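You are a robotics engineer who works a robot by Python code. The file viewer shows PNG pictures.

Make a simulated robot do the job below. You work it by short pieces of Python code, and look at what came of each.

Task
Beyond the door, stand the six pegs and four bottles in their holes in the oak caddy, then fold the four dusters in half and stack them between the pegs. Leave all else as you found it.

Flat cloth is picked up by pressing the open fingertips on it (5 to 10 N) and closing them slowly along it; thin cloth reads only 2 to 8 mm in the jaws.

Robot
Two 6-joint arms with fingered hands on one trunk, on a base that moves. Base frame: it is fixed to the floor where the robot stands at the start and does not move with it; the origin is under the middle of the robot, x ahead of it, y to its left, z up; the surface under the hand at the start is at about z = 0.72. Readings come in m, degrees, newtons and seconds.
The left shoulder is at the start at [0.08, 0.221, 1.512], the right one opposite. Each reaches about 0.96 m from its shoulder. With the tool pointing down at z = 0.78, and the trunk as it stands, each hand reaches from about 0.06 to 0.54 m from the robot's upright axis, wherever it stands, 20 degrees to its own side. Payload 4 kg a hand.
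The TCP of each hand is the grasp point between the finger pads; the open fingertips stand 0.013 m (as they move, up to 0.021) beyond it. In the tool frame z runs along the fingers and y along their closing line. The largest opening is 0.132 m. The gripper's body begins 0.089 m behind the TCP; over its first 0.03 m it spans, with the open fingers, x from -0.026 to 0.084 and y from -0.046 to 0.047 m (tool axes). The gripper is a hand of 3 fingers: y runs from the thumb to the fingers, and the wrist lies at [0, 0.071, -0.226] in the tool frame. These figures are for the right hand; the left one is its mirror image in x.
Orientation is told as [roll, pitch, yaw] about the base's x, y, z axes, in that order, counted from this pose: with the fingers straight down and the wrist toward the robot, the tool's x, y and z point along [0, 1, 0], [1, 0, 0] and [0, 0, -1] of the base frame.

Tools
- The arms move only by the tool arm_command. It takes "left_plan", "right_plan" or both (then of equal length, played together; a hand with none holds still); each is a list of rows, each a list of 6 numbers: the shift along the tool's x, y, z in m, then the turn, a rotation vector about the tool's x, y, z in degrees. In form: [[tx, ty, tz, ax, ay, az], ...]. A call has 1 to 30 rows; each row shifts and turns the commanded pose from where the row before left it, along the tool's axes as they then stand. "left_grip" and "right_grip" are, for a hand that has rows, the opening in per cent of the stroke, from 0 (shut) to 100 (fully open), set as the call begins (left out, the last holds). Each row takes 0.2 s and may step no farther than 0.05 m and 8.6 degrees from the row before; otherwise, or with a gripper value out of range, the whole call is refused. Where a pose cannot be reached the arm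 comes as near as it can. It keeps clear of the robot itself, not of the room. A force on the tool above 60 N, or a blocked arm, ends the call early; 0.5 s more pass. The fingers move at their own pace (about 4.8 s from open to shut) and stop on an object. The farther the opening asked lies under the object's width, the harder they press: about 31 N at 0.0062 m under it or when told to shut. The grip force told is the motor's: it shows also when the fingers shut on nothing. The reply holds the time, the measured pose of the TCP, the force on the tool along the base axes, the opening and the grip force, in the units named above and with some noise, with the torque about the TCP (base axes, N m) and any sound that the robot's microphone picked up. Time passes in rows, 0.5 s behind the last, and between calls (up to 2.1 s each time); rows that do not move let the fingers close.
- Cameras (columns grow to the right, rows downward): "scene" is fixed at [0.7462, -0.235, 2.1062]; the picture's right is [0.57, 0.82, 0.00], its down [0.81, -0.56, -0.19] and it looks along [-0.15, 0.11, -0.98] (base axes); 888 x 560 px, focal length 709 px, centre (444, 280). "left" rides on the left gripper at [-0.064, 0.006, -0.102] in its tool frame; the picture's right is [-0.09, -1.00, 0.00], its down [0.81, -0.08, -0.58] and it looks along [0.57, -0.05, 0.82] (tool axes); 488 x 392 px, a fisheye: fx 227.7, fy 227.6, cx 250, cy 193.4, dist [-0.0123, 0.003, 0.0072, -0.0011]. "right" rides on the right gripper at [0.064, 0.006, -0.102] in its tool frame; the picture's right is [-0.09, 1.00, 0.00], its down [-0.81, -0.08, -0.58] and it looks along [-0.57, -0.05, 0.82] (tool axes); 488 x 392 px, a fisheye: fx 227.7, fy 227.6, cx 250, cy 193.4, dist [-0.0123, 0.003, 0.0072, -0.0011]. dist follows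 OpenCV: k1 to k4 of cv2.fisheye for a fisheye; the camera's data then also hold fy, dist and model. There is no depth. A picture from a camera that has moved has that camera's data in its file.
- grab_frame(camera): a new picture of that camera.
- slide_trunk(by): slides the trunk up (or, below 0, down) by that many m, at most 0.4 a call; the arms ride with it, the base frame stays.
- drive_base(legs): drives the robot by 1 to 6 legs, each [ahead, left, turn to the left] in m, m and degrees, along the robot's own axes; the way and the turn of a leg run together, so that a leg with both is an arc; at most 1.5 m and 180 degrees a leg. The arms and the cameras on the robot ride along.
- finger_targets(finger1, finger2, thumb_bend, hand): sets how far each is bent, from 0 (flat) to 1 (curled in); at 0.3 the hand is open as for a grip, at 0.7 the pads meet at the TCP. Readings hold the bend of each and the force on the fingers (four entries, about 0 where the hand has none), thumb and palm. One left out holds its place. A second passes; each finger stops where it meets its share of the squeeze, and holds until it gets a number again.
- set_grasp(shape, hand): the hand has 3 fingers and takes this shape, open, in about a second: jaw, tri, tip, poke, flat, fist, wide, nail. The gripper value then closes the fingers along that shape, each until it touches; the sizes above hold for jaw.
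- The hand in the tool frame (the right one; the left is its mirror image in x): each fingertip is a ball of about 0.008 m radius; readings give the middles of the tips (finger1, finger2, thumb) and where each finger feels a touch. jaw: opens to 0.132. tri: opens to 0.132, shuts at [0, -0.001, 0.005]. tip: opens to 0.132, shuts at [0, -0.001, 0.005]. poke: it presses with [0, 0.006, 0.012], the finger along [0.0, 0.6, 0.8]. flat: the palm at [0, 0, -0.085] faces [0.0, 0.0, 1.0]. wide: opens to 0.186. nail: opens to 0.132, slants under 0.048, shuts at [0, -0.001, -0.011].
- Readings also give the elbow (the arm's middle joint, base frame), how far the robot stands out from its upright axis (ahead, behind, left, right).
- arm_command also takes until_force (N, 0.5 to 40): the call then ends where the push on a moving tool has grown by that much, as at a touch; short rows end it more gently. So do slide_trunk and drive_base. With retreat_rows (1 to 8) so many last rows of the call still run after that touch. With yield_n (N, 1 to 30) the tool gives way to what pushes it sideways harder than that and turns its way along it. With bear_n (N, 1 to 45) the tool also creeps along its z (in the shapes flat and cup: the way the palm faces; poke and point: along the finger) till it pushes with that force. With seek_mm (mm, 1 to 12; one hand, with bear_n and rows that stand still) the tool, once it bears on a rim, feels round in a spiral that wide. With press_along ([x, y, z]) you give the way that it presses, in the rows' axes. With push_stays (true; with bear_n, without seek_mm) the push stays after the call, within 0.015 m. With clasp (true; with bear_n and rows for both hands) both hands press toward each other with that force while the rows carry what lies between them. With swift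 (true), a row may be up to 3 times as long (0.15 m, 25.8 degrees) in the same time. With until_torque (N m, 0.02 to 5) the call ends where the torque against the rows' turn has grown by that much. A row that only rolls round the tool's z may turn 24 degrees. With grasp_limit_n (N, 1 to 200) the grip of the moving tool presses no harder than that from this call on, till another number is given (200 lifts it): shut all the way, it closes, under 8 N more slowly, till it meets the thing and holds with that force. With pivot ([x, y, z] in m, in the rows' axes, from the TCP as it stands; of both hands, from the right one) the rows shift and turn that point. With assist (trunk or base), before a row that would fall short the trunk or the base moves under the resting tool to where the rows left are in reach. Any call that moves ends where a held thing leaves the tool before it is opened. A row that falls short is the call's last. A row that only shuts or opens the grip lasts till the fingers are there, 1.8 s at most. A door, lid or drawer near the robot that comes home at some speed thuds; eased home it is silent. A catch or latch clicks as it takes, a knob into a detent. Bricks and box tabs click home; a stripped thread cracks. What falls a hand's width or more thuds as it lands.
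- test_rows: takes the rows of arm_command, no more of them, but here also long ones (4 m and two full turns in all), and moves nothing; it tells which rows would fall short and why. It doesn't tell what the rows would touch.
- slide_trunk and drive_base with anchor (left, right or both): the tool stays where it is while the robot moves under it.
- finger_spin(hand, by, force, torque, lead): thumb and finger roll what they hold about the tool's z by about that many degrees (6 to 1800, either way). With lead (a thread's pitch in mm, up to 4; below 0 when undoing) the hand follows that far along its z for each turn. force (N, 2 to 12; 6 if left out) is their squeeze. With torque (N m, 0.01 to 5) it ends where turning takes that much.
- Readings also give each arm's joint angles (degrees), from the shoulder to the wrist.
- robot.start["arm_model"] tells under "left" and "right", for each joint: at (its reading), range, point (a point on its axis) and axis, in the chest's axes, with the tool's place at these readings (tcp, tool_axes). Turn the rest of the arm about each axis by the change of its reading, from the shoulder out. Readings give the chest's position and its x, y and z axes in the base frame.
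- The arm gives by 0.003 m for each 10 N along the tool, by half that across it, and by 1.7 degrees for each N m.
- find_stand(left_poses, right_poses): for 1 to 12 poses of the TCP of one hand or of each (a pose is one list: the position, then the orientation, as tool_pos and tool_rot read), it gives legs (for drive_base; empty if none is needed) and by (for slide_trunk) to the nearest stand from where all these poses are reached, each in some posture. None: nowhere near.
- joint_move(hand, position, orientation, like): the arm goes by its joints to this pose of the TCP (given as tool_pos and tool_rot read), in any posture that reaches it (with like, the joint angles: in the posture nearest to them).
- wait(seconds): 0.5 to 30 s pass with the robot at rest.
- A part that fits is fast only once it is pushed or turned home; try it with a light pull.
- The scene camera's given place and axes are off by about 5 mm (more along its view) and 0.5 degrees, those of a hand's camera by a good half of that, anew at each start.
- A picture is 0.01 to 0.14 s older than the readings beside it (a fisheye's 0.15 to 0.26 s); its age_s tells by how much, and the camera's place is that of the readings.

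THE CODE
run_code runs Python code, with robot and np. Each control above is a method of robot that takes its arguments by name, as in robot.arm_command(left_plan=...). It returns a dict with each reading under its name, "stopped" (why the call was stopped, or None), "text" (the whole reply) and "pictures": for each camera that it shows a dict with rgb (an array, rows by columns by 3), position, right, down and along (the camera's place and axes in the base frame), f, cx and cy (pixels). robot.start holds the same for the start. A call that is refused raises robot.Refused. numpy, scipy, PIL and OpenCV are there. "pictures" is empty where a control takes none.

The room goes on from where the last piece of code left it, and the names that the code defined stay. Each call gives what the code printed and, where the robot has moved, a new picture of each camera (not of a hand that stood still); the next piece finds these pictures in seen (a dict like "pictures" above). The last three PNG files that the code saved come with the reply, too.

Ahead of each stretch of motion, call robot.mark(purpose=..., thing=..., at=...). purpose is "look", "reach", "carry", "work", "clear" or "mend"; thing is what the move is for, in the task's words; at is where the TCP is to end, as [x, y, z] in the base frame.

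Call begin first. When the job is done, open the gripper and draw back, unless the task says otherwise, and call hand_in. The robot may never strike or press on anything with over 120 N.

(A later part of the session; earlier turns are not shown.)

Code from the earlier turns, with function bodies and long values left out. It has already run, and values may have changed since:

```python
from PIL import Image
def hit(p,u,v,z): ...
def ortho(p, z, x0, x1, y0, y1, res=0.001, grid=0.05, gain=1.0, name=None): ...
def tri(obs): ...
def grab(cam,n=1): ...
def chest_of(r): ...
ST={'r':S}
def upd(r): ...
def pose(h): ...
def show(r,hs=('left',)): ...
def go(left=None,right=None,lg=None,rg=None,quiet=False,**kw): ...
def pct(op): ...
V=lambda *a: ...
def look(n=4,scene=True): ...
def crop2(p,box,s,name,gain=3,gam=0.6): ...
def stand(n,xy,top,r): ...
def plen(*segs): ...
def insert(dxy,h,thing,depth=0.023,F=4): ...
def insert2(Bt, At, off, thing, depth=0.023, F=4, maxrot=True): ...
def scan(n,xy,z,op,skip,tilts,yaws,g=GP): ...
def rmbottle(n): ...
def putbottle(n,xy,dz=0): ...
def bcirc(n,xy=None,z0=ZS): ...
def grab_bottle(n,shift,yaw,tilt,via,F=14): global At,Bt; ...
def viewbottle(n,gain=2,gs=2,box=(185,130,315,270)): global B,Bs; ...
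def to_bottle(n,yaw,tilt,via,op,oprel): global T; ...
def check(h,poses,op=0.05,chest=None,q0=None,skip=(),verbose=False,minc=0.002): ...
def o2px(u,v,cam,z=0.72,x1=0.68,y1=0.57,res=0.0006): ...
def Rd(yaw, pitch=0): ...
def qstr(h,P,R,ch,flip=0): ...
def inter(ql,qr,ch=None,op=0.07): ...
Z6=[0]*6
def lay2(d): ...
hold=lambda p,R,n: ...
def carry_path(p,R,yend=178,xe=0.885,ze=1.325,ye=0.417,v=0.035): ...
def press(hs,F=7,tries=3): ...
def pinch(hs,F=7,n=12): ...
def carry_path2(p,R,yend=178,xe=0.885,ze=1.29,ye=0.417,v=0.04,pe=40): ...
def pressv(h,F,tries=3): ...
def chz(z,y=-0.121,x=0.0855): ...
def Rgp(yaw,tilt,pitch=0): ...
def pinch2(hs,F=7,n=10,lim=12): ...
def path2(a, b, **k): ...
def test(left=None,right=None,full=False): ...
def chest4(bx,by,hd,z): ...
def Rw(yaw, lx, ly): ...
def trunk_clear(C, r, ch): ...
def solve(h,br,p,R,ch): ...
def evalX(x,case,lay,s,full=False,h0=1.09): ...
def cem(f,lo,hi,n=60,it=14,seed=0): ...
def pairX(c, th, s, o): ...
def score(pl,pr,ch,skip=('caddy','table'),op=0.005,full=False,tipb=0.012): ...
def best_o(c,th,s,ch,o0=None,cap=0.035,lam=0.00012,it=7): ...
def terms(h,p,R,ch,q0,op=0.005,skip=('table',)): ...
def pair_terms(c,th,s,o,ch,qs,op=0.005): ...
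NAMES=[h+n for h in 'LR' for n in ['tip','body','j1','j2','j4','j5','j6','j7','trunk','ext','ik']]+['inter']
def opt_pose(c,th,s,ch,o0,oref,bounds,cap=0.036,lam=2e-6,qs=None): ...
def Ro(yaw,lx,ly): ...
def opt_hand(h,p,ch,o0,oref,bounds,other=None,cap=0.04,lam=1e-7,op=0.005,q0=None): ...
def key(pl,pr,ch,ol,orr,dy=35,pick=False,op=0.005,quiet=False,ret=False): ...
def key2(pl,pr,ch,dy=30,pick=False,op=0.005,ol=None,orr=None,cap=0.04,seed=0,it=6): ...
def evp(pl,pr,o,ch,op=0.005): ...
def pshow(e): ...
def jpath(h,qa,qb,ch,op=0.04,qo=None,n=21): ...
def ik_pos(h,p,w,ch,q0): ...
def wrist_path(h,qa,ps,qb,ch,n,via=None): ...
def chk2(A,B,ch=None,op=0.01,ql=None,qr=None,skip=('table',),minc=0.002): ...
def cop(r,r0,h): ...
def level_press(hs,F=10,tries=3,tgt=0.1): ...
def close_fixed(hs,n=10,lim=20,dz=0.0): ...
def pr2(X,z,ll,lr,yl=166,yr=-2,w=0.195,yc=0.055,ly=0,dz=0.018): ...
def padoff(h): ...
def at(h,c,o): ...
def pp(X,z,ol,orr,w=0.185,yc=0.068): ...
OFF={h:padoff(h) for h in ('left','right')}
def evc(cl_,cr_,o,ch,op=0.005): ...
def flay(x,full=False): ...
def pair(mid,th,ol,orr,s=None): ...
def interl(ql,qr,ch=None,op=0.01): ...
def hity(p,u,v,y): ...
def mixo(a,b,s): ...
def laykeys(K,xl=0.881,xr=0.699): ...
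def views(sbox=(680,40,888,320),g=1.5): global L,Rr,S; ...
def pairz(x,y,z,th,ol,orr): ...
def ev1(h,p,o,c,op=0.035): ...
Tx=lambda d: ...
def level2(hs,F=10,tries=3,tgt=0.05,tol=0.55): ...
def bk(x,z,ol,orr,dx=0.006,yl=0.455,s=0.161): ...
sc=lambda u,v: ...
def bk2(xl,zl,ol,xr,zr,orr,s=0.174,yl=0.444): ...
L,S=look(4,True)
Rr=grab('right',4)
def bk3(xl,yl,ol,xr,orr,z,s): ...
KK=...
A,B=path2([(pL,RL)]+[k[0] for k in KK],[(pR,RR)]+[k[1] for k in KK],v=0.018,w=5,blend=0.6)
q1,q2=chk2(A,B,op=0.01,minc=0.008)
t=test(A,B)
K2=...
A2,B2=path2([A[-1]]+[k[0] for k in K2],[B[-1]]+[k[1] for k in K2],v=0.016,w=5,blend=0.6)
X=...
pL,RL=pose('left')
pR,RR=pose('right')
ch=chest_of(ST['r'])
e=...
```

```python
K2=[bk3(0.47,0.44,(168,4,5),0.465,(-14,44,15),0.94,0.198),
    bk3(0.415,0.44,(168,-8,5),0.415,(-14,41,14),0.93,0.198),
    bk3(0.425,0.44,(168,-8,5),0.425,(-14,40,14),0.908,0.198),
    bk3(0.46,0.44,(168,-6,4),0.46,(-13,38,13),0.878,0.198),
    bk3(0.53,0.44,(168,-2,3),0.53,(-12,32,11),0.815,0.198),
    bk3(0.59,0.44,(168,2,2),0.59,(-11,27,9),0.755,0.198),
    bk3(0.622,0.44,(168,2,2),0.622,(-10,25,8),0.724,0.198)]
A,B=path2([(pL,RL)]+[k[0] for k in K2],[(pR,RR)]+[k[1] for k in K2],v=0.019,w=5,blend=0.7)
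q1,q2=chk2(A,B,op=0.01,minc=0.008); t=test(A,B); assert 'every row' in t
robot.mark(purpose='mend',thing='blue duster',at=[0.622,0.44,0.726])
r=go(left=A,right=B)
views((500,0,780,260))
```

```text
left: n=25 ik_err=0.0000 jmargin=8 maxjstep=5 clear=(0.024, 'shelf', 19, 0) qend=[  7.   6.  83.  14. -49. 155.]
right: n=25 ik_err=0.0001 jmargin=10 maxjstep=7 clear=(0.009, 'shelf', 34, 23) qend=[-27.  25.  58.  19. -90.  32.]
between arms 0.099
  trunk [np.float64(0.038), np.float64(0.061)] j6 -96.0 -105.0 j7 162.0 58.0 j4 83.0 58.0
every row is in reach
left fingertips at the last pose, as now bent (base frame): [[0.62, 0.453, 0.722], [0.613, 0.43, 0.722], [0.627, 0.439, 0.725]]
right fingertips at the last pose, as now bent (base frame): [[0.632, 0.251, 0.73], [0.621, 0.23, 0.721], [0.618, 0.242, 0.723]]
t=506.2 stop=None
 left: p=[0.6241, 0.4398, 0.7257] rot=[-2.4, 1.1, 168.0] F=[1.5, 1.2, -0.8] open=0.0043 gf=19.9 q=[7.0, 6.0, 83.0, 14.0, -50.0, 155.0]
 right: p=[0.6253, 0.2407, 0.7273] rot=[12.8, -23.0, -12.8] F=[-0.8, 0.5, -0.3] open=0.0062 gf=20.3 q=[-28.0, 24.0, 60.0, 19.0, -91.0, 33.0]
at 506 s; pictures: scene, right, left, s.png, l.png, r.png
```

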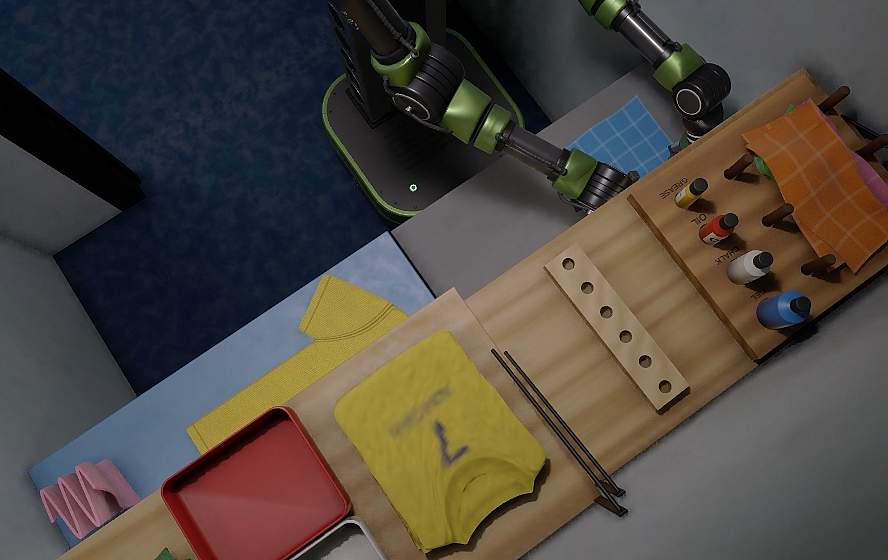

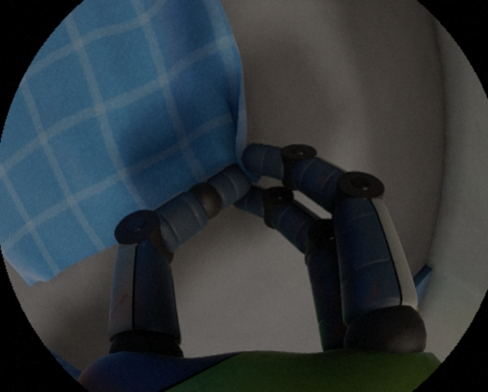

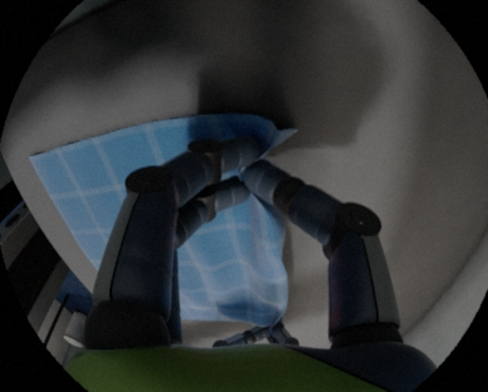

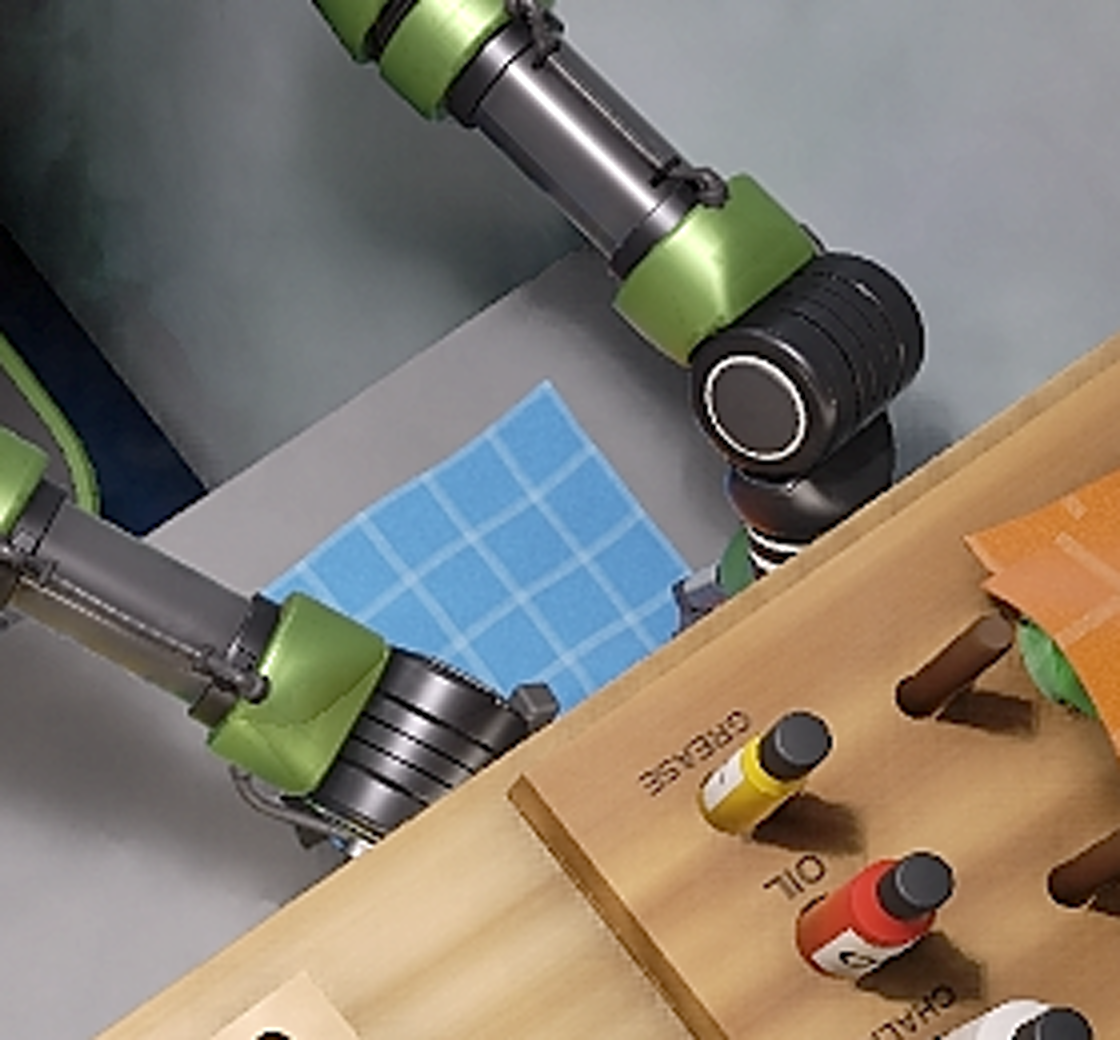

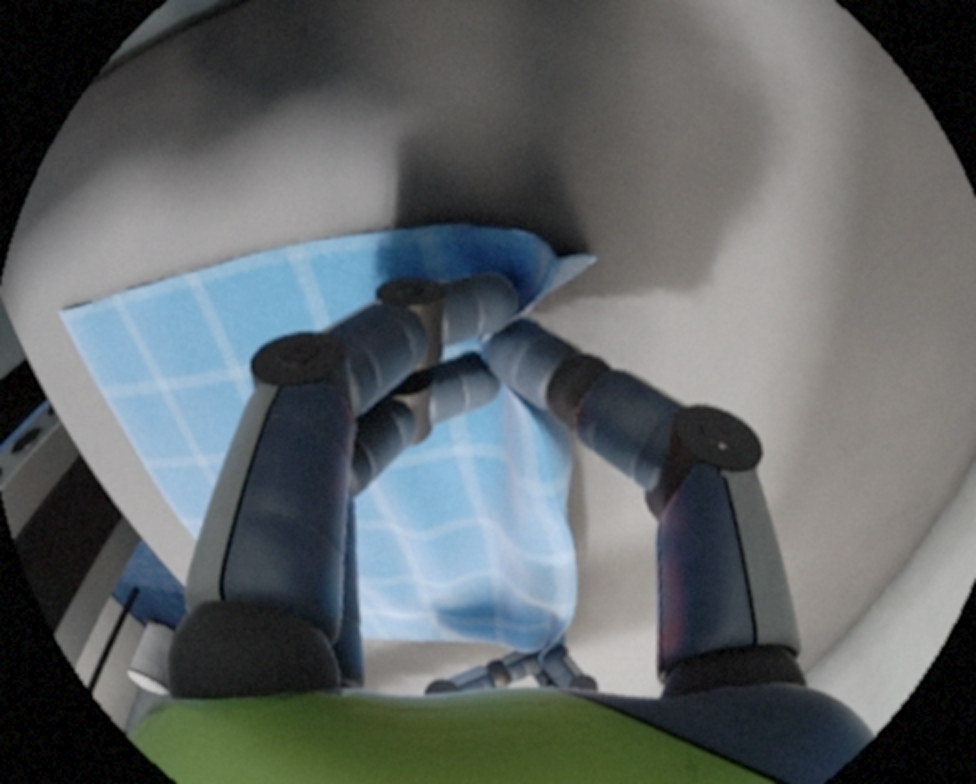

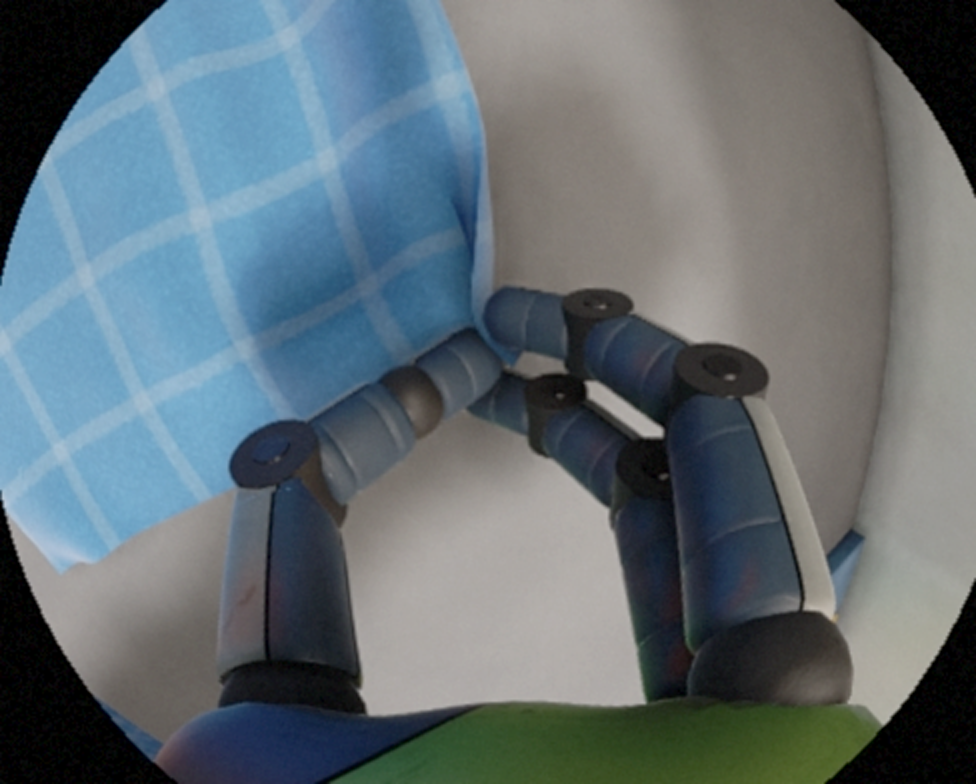

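```python
robot.mark(purpose='reach',thing='blue duster',at=[0.553,0.43,0.7175])
pL,RL=pose('left'); pR,RR=pose('right')
r=upd(robot.arm_command(left_plan=[Z6],right_plan=[Z6],left_grip=pct(0.03),right_grip=pct(0.026))); show(r,('left','right'))
WL=[(pL,RL),(pL+V(-0.004,0,0.026),Ro(168,4,2)),(V(0.565,0.433,0.765),Ro(170,2,1))]
WR=[(pR,RR),(pR+V(-0.008,0,0.021),Ro(-10,34,9)),(V(0.55,0.255,0.765),Ro(-9,24,7))]
A,B=path2(WL,WR,v=0.018,w=5,blend=0.5)
q1,q2=chk2(A,B,op=0.042,minc=0.005); t=test(A,B); assert 'every row' in t
r=go(left=A,right=B,lg=pct(0.042),rg=pct(0.042))
L,S=look(4,True); Rr=grab('right',4)
a=ortho(L,0.702,0.38,0.72,0.19,0.53,res=0.0006,gain=1.5); b=ortho(Rr,0.702,0.38,0.72,0.19,0.53,res=0.0006,gain=1.5); c=ortho(S,0.702,0.38,0.72,0.19,0.53,res=0.0006,gain=1.5)
Image.fromarray(np.hstack([a,b,c])).save('s.png')
crop2(L,(0,0,488,392),2,'l.png',gain=1.6,gam=0.7)
crop2(Rr,(0,0,488,392),2,'r.png',gain=1.6,gam=0.7)
```

```text
t=507.3 stop=None
 left: p=[0.6243, 0.4398, 0.7254] rot=[-2.4, 1.2, 168.0] F=[1.2, 1.1, -1.5] open=0.03 gf=0.0 q=[7.0, 6.0, 83.0, 14.0, -50.0, 155.0]
 right: p=[0.6259, 0.2406, 0.7266] rot=[12.8, -23.0, -12.8] F=[-0.9, 0.9, 0.1] open=0.0254 gf=0.0 q=[-28.0, 24.0, 60.0, 19.0, -90.0, 32.0]
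left: n=7 ik_err=0.0000 jmargin=12 maxjstep=3 clear=(0.033, 'wallL', 30, 0) qend=[  7.  -3. 100.  12. -57. 160.]
right: n=7 ik_err=0.0000 jmargin=14 maxjstep=7 clear=(0.012, 'shelf', 34, 0) qend=[ -34.   14.   80.   19. -101.   41.]
between arms 0.081
  trunk [np.float64(0.076), np.float64(0.126)] j6 -57.0 -101.0 j7 160.0 41.0 j4 84.0 63.0
every row is in reach
left fingertips at the last pose, as now bent (base frame): [[0.544, 0.449, 0.759], [0.541, 0.425, 0.759], [0.588, 0.429, 0.762]]
right fingertips at the last pose, as now bent (base frame): [[0.573, 0.263, 0.771], [0.57, 0.24, 0.767], [0.532, 0.259, 0.753]]
t=509.3 stop=None
 left: p=[0.5652, 0.4335, 0.7647] rot=[-1.3, 2.3, 169.9] F=[1.8, 1.2, -1.0] open=0.0417 gf=0.2 q=[8.0, -4.0, 101.0, 13.0, -56.0, 159.0]
 right: p=[0.5501, 0.2544, 0.765] rot=[11.1, -22.5, -11.1] F=[-0.3, 0.3, -0.7] open=0.041 gf=0.0 q=[-34.0, 14.0, 81.0, 19.0, -101.0, 42.0]
at 509 s; pictures: scene, right, left, s.png, l.png, r.png
```

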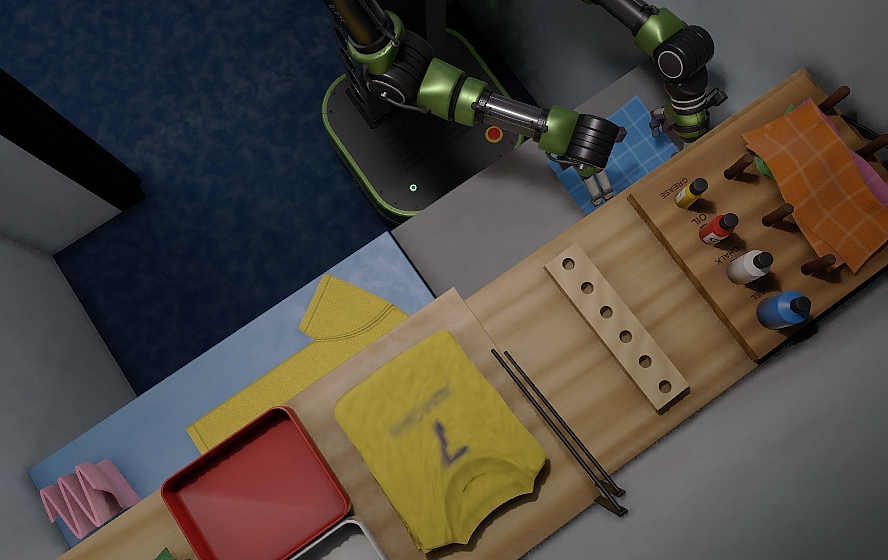

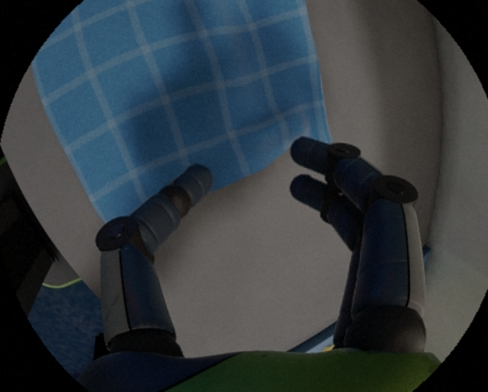

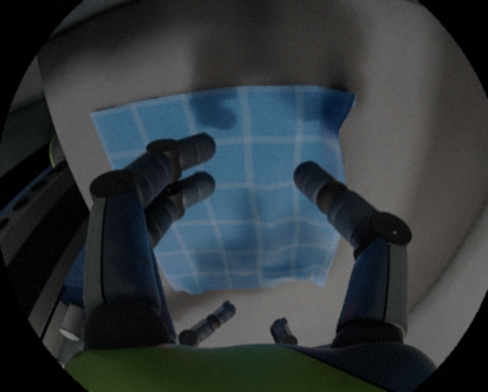

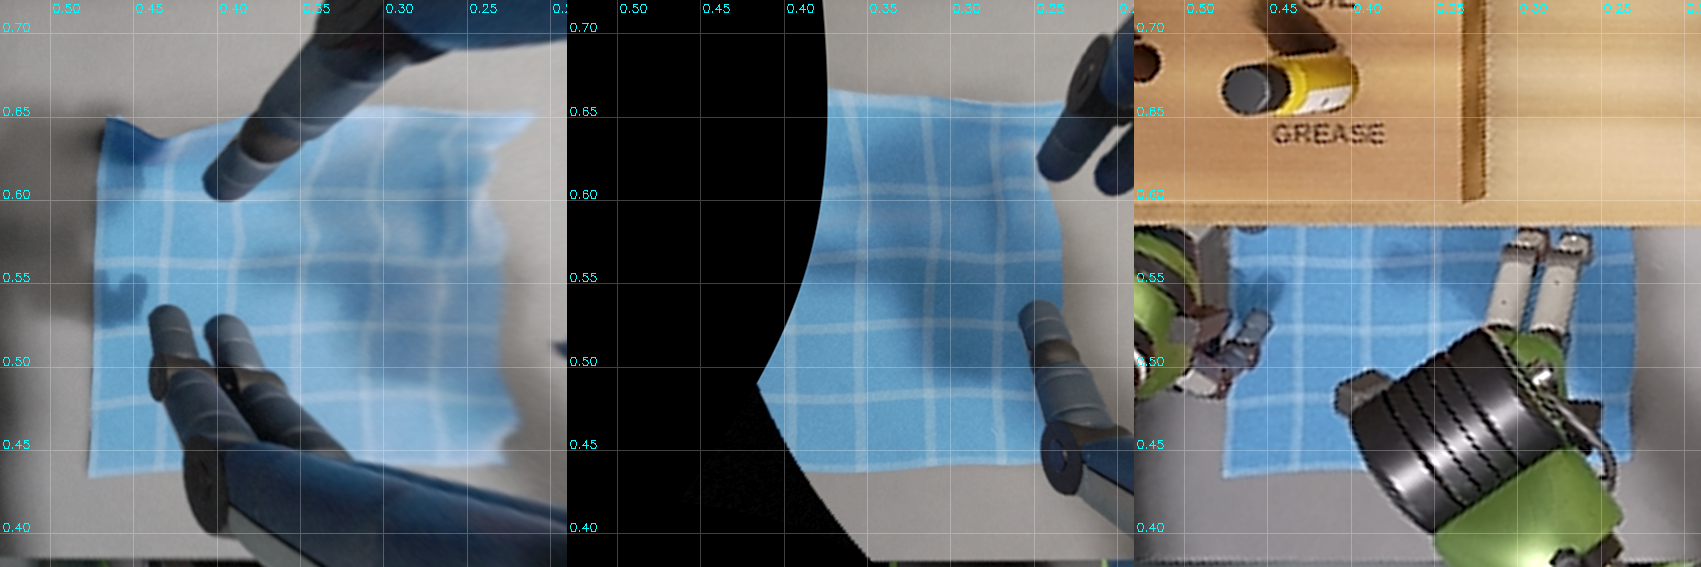

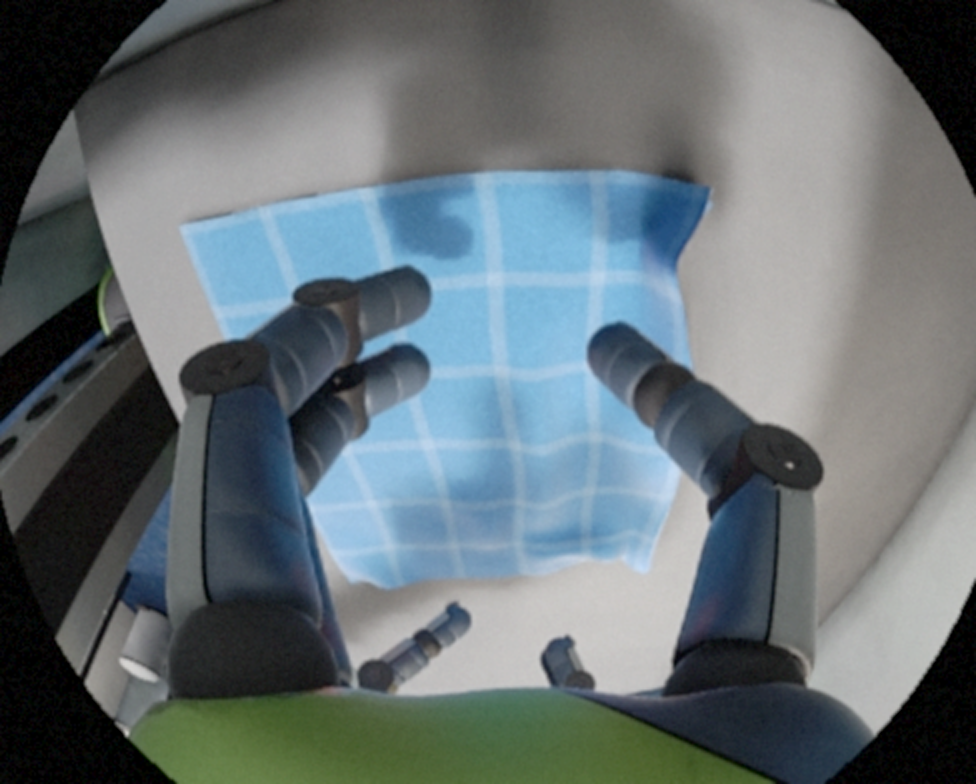

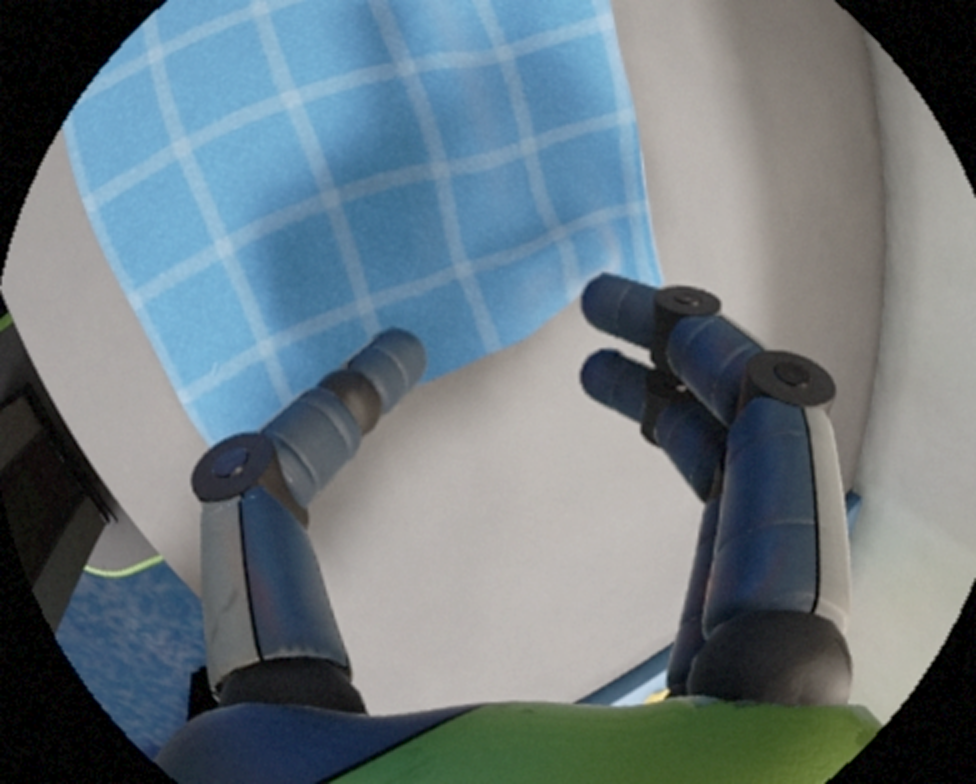

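```python
ch=chest_of(ST['r'])
for cz in (1.32,1.34,1.362):
    c=(V(ch[0][0],ch[0][1],cz),ch[1]); s=f'{cz}: '
    for yw in (0,-8,-15,-22):
        e=ev1('right',V(0.565,0.266,0.7175),(yw,0,0),c)
        if e is None: s+=f'[{yw} none] '; continue
        k=np.argsort(e[3])[:2]; s+=f'[{yw} {e[0].round(0)} '+','.join(f'{NAMES[i][1:]}:{e[3][i]:.3f}' for i in k)+'] '
    print(s)
pL,RL=pose('left'); pR,RR=pose('right')
tL=V(0.561,0.437,0.718); tR=V(0.565,0.266,0.718)
WL=[(pL,RL),(tL+V(0,0,0.012),Ro(171,0,0)),(tL,Ro(171,0,0)@Tx(-0.6))]
WR=[(pR,RR),(tR+V(-0.006,-0.002,0.011),Ro(-10,11,3)),(tR,Ro(-10,0,0)@Tx(-0.3))]
A,B=path2(WL,WR,v=0.012,w=4,blend=0.5)
q1,q2=chk2(A,B,op=0.042,minc=None); t=test(A,B)
```

```text
1.32: [0 [ -32.   40.   37.   21. -111.   33.] j6:0.013,body:0.015] [-8 [ -31.   38.   40.   25. -110.   40.] body:0.015,j6:0.018] [-15 [ -30.   37.   43.   29. -108.   47.] body:0.015,j6:0.024] [-22 [ -30.   35.   46.   32. -106.   53.] body:0.015,j6:0.031] 
1.34: [0 [ -32.   44.   27.   20. -105.   30.] body:0.014,ext:0.023] [-8 [ -31.   41.   32.   25. -104.   38.] body:0.015,ext:0.033] [-15 [ -30.   39.   36.   28. -103.   44.] body:0.015,j6:0.040] [-22 [ -30.   37.   40.   31. -102.   51.] body:0.015,j6:0.046] 
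1.362: [0 none] [-8 none] [-15 [-30.  44.  22.  27. -96.  40.] body:0.012,ext:0.014] [-22 [-30.  40.  29.  30. -96.  47.] body:0.015,ext:0.028] 
left: n=8 ik_err=0.0001 jmargin=13 maxjstep=2 clear=(0.032, 'wallL', 30, 5) qend=[  8.  -2.  91.  13. -52. 158.]
right: n=8 ik_err=0.0001 jmargin=13 maxjstep=13 clear=(0.006, 'shelf', 34, 5) qend=[-31.  46.  17.  25. -95.  36.]
between arms 0.055
  trunk [np.float64(0.076), np.float64(0.133)] j6 -56.0 -102.0 j7 159.0 41.0 j4 91.0 17.0
every row is in reach
left fingertips at the last pose, as now bent (base frame): [[0.533, 0.453, 0.714], [0.53, 0.429, 0.714], [0.59, 0.432, 0.714]]
right fingertips at the last pose, as now bent (base frame): [[0.596, 0.273, 0.714], [0.592, 0.25, 0.713], [0.536, 0.272, 0.714]]
at 509 s; pictures: scene
```

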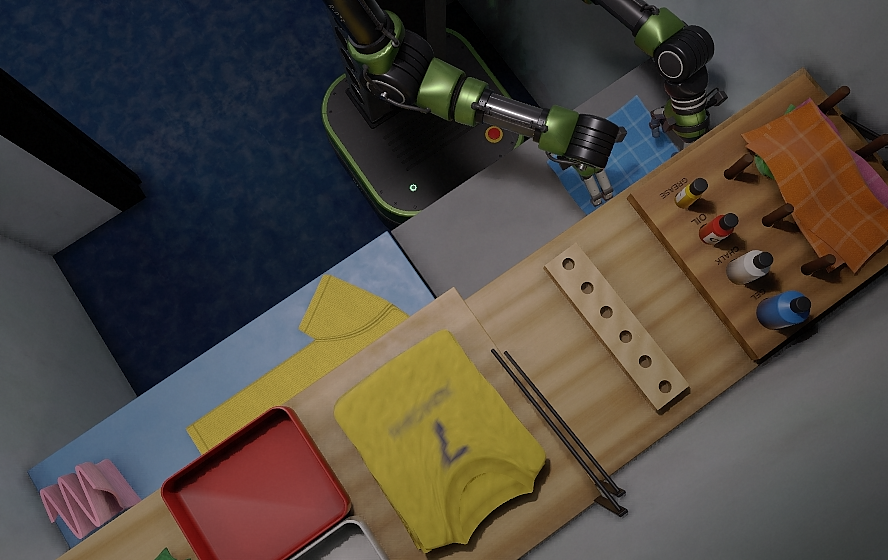

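```python
r=upd(robot.slide_trunk(by=-0.024)); print(r['chest position'])
pL,RL=pose('left'); pR,RR=pose('right')
WL=[(pL,RL),(tL+V(0,0,0.008),Ro(171,0,0)),(tL,Ro(171,0,0)@Tx(-0.6))]
WR=[(pR,RR),(tR+V(-0.006,-0.003,0.008),Ro(-9,12,3)),(tR,Ro(-9,0,0)@Tx(-0.3))]
A,B=path2(WL,WR,v=0.012,w=4.5,blend=0.5)
q1,q2=chk2(A,B,op=0.036,minc=0.006); t=test(A,B); assert 'every row' in t
r=go(left=A,right=B,lg=pct(0.036),rg=pct(0.036)); assert r['stopped'] is None
ok=level2(('left','right'),9,tries=3,tgt=-0.05); print(ok)
L,S=look(4,True); Rr=grab('right',4)
crop2(L,(0,0,488,392),2,'l.png',gain=1.6,gam=0.7)
crop2(Rr,(0,0,488,392),2,'r.png',gain=1.6,gam=0.7)
```

```text
[0.0521, 0.1764, 1.3374]
left: n=7 ik_err=0.0001 jmargin=12 maxjstep=1 clear=(0.032, 'wallL', 30, 4) qend=[  8.  -2.  96.  13. -56. 160.]
right: n=7 ik_err=0.0001 jmargin=8 maxjstep=10 clear=(0.007, 'shelf', 34, 4) qend=[ -31.   40.   35.   25. -105.   39.]
between arms 0.055
  trunk [np.float64(0.076), np.float64(0.134)] j6 -57.0 -107.0 j7 160.0 42.0 j4 96.0 35.0
every row is in reach
left fingertips at the last pose, as now bent (base frame): [[0.534, 0.453, 0.713], [0.53, 0.43, 0.713], [0.59, 0.432, 0.713]]
right fingertips at the last pose, as now bent (base frame): [[0.595, 0.273, 0.713], [0.592, 0.249, 0.713], [0.535, 0.27, 0.714]]
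t=512.9 stop=None
 left: p=[0.5613, 0.4366, 0.7177] rot=[0.1, -0.6, 171.0] F=[1.4, 2.2, -0.8] open=0.0355 gf=0.1 q=[8.0, -3.0, 96.0, 13.0, -56.0, 159.0]
 right: p=[0.565, 0.2655, 0.7175] rot=[-0.1, -0.3, -8.8] F=[0.0, 0.7, -1.4] open=0.0359 gf=0.0 q=[-31.0, 39.0, 36.0, 25.0, -106.0, 40.0]
0 left F 10.2 share 0.52 x -0.013 z 0.7147 [0.7103, 0.7096, 0.7102]
0 right F 12.3 share 0.21 x -0.0003 z 0.715 [0.7106, 0.7104, 0.7106]
1 left F 10.6 share -0.65 x -0.0152 z 0.7148 [0.7105, 0.7098, 0.7106]
1 right F 10.1 share -0.21 x 0.0081 z 0.7155 [0.711, 0.7108, 0.7109]
2 left F 10.9 share -0.2 x -0.0187 z 0.7148 [0.7104, 0.7096, 0.7105]
2 right F 10.6 share -0.1 x 0.0066 z 0.7151 [0.7106, 0.7104, 0.7115]
True
at 517 s; pictures: scene, right, left, l.png, r.png
```

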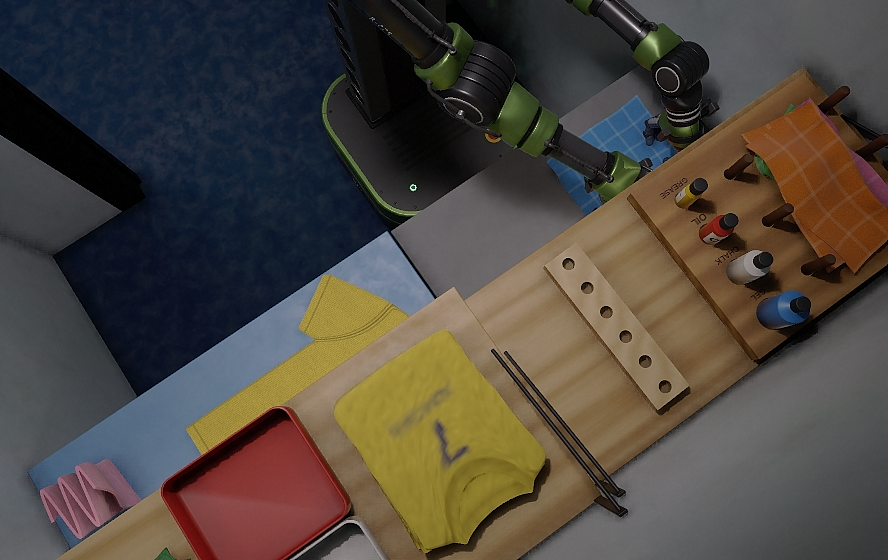

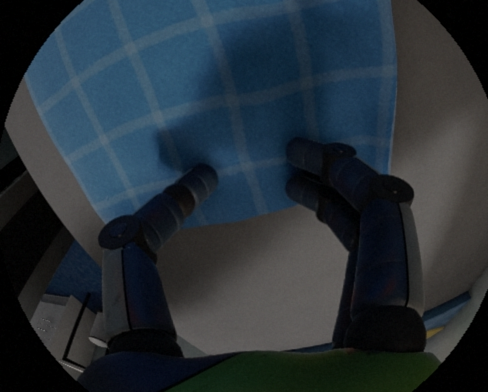

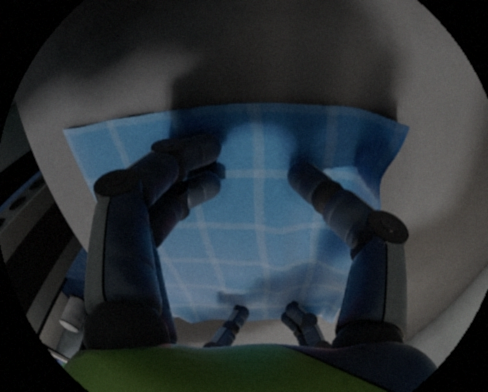

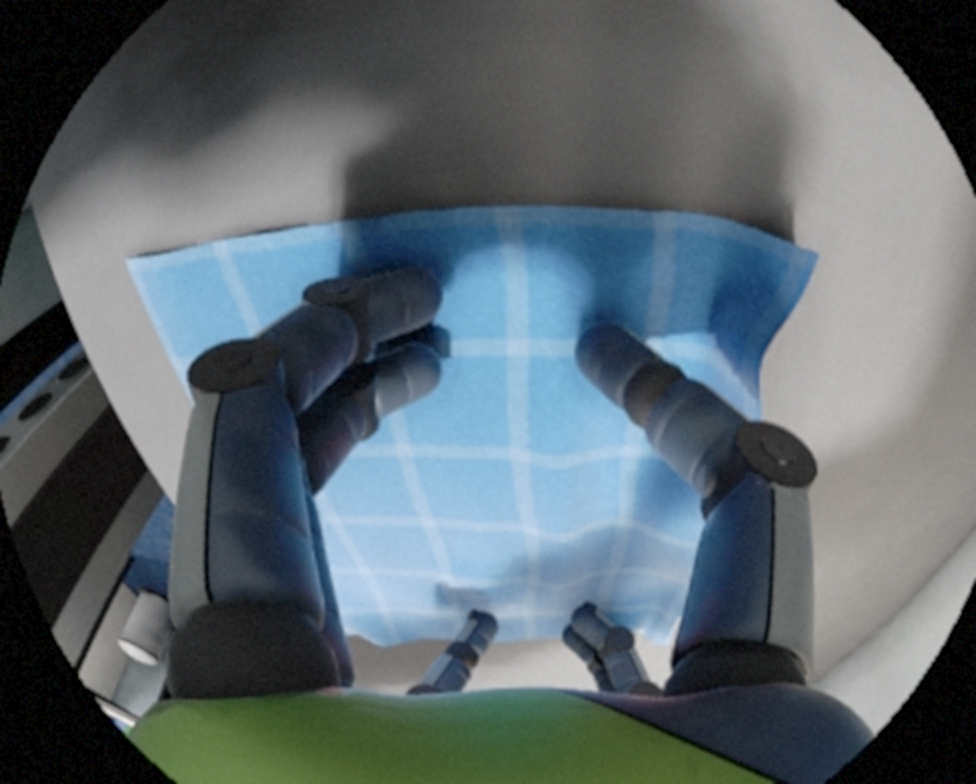

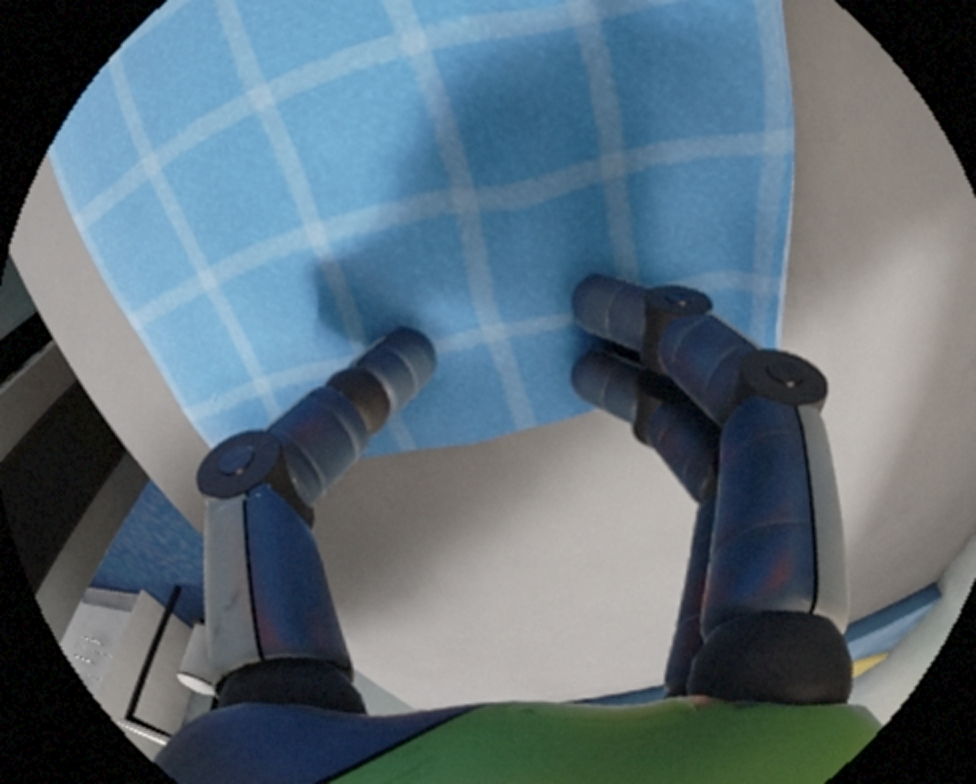

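```python
r=close_fixed(('left','right'),n=8,lim=20,dz=0.0015)
L,S=look(4,True); Rr=grab('right',4)
a=ortho(L,0.702,0.38,0.72,0.19,0.53,res=0.0006,gain=1.5); b=ortho(Rr,0.702,0.38,0.72,0.19,0.53,res=0.0006,gain=1.5)
Image.fromarray(np.hstack([a,b])).save('s.png')
crop2(L,(0,0,488,392),2,'l.png',gain=1.6,gam=0.7)
crop2(Rr,(0,0,488,392),2,'r.png',gain=1.6,gam=0.7)
for h in ('left','right'):
    OFF[h]=padoff(h); p,R=pose(h); print(h,OFF[h],p+R@OFF[h])
```

```text
t=520.6 stop=None
 left: p=[0.5626, 0.4368, 0.7144] rot=[0.1, -0.5, 171.0] F=[0.1, 2.3, 9.9] open=0.0043 gf=20.0 q=[8.0, -2.0, 95.0, 13.0, -55.0, 159.0]
 right: p=[0.5663, 0.2655, 0.7123] rot=[0.1, -0.5, -8.8] F=[3.2, -0.2, 6.5] open=0.0043 gf=19.9 q=[-31.0, 40.0, 33.0, 25.0, -104.0, 39.0]
[[-0.012, 0.0103, 0.0016], [0.0124, 0.0073, 0.0052], [0.0001, -0.0043, 0.0023]]
[[0.0126, 0.0039, 0.0035], [-0.0124, -0.0007, 0.0017], [0.0002, -0.005, -0.0004]]
left [0.      0.00225 0.00285] [0.56035244 0.43715094 0.71156975]
right [ 0.     -0.0017  0.0011] [0.56462986 0.26576049 0.71118521]
at 521 s; pictures: scene, right, left, s.png, l.png, r.png
```

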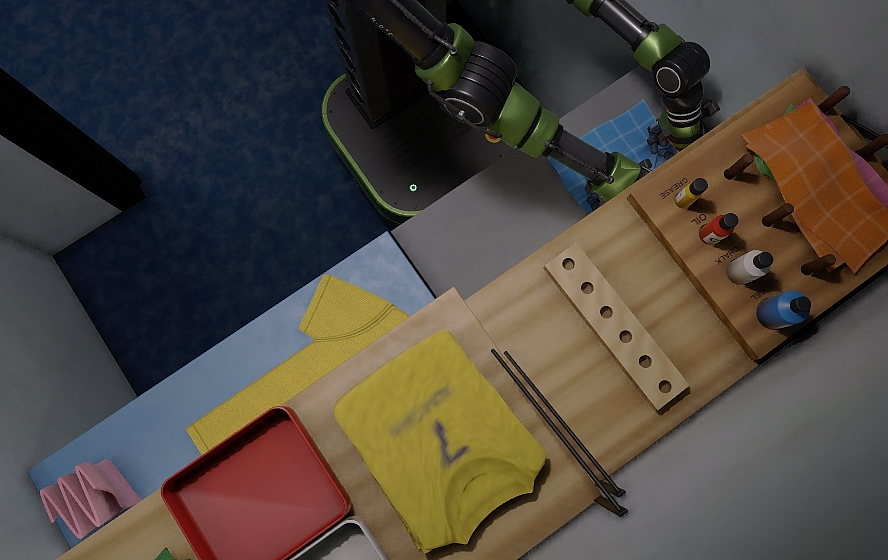

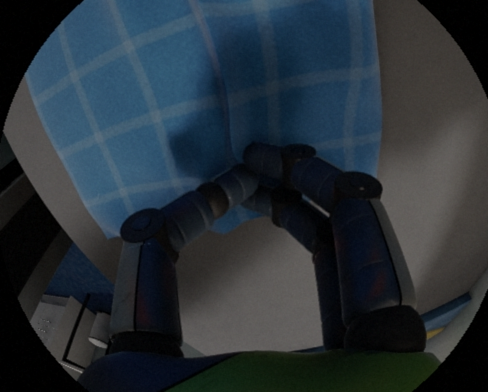

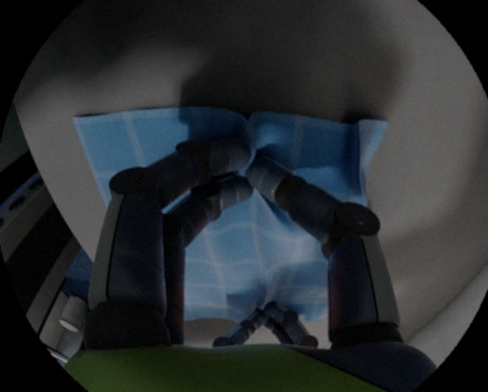

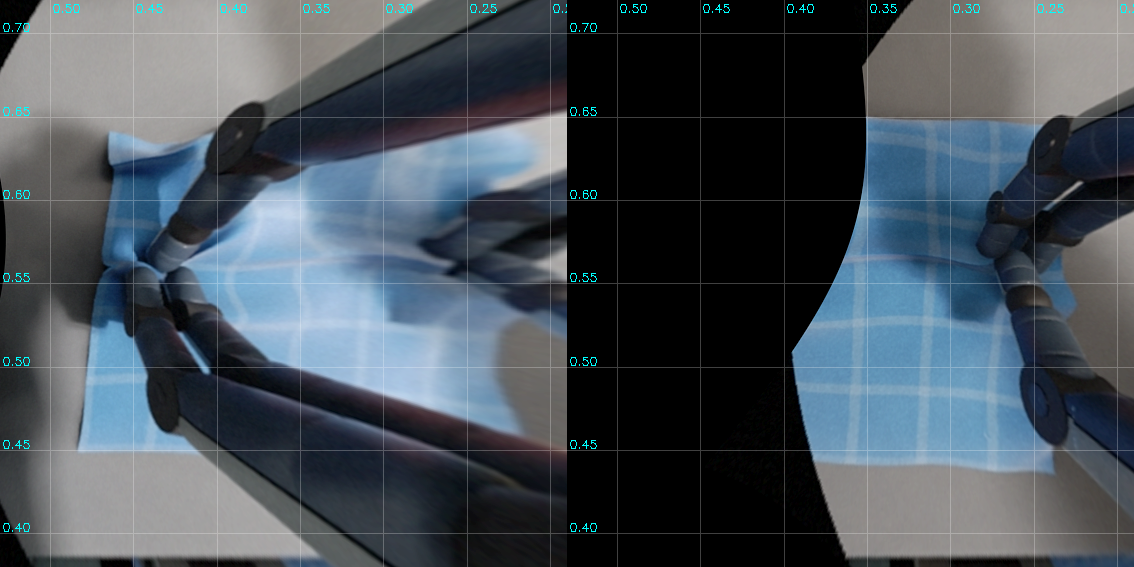

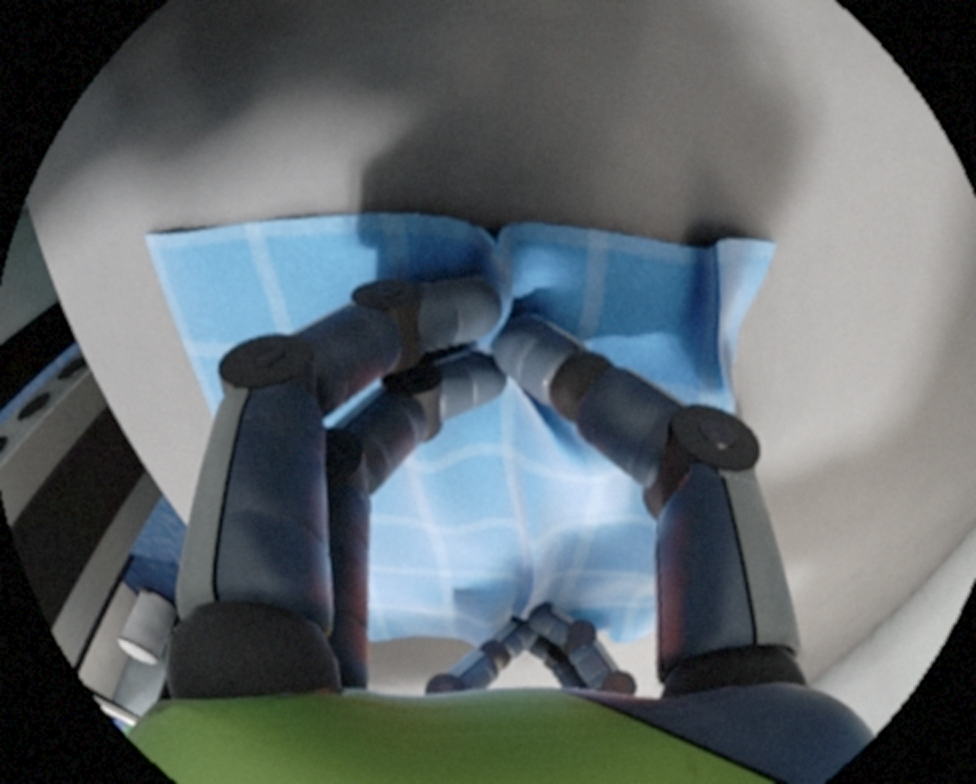

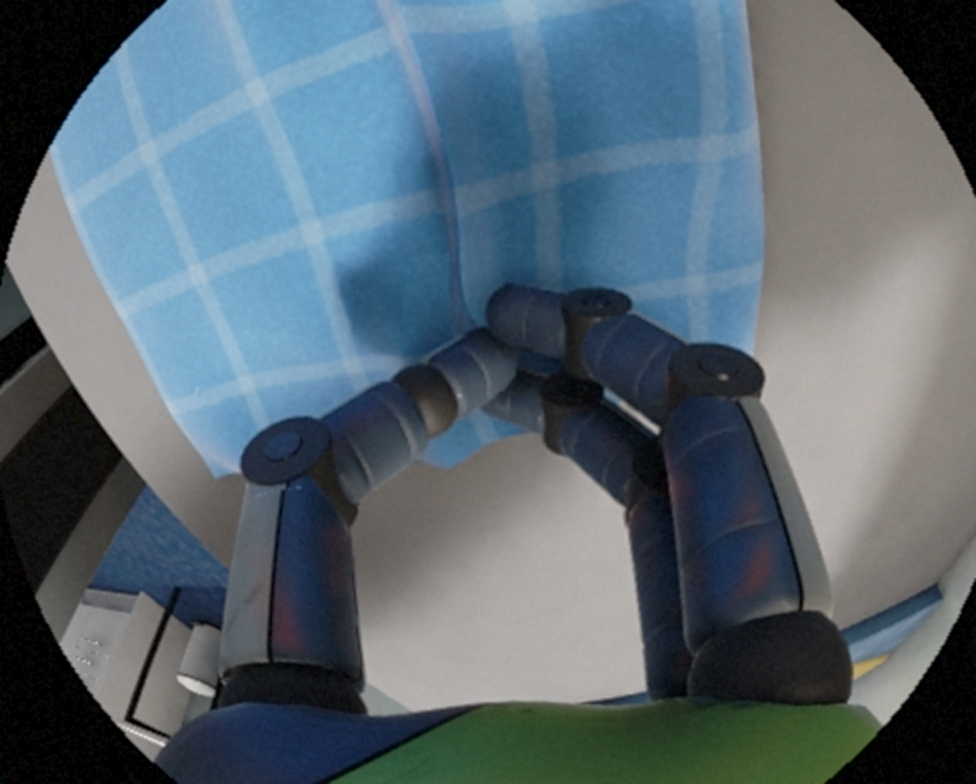

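```python
robot.mark(purpose='mend',thing='blue duster',at=[0.562,0.266,0.715])
pR,RR=pose('right')
tR=V(0.562,0.2665,0.7185)
r=go(right=[(tR,Ro(-9,0,0)@Tx(-0.8))]*7,rg=pct(0.042)); print(r['right_fingertips'])
ok=level2(('right',),9,tries=3,tgt=-0.3); print(ok)
Rr=grab('right',4); crop2(Rr,(0,0,488,392),2,'s.png',gain=1.6,gam=0.7)
r=close_fixed(('right',),n=9,lim=20,dz=0.002)
L,S=look(4,True); Rr=grab('right',4)
crop2(L,(0,0,488,392),2,'l.png',gain=1.6,gam=0.7)
crop2(Rr,(0,0,488,392),2,'r.png',gain=1.6,gam=0.7)
def gaps(h):
    t=np.array(ST['r'][h+'_fingertips']); return np.linalg.norm(t[:2]-t[2],axis=1).round(4)
for h in ('left','right'):
    OFF[h]=padoff(h); p,R=pose(h); print(h,OFF[h],p+R@OFF[h],gaps(h))
```

```text
t=522.6 stop=None
 right: p=[0.5603, 0.2661, 0.7154] rot=[0.0, -0.5, -9.3] F=[-0.3, 0.5, -0.7] open=0.0398 gf=0.0 q=[-31.0, 38.0, 38.0, 25.0, -106.0, 41.0]
[[0.0122, 0.0273, 0.0053], [-0.0124, 0.0278, 0.0054], [0.0001, -0.029, 0.0045]]
0 right F 9.6 share -0.64 x -0.0085 z 0.715 [0.7103, 0.7098, 0.7112]
True
t=529.2 stop=None
 right: p=[0.5612, 0.2666, 0.7131] rot=[0.2, -0.7, -9.3] F=[-0.7, 1.3, 8.2] open=0.0066 gf=20.4 q=[-31.0, 38.0, 36.0, 25.0, -105.0, 40.0]
[[0.0126, 0.0138, 0.004], [-0.0119, 0.0166, 0.0033], [0.0009, 0.0052, -0.0007]]
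left [0.      0.00225 0.00285] [0.56035733 0.43715017 0.71156578] [0.019  0.0172]
right [0.       0.0102   0.001475] [0.57128379 0.26495393 0.71174973] [0.0153 0.0176]
at 529 s; pictures: scene, right, s.png, l.png, r.png
```

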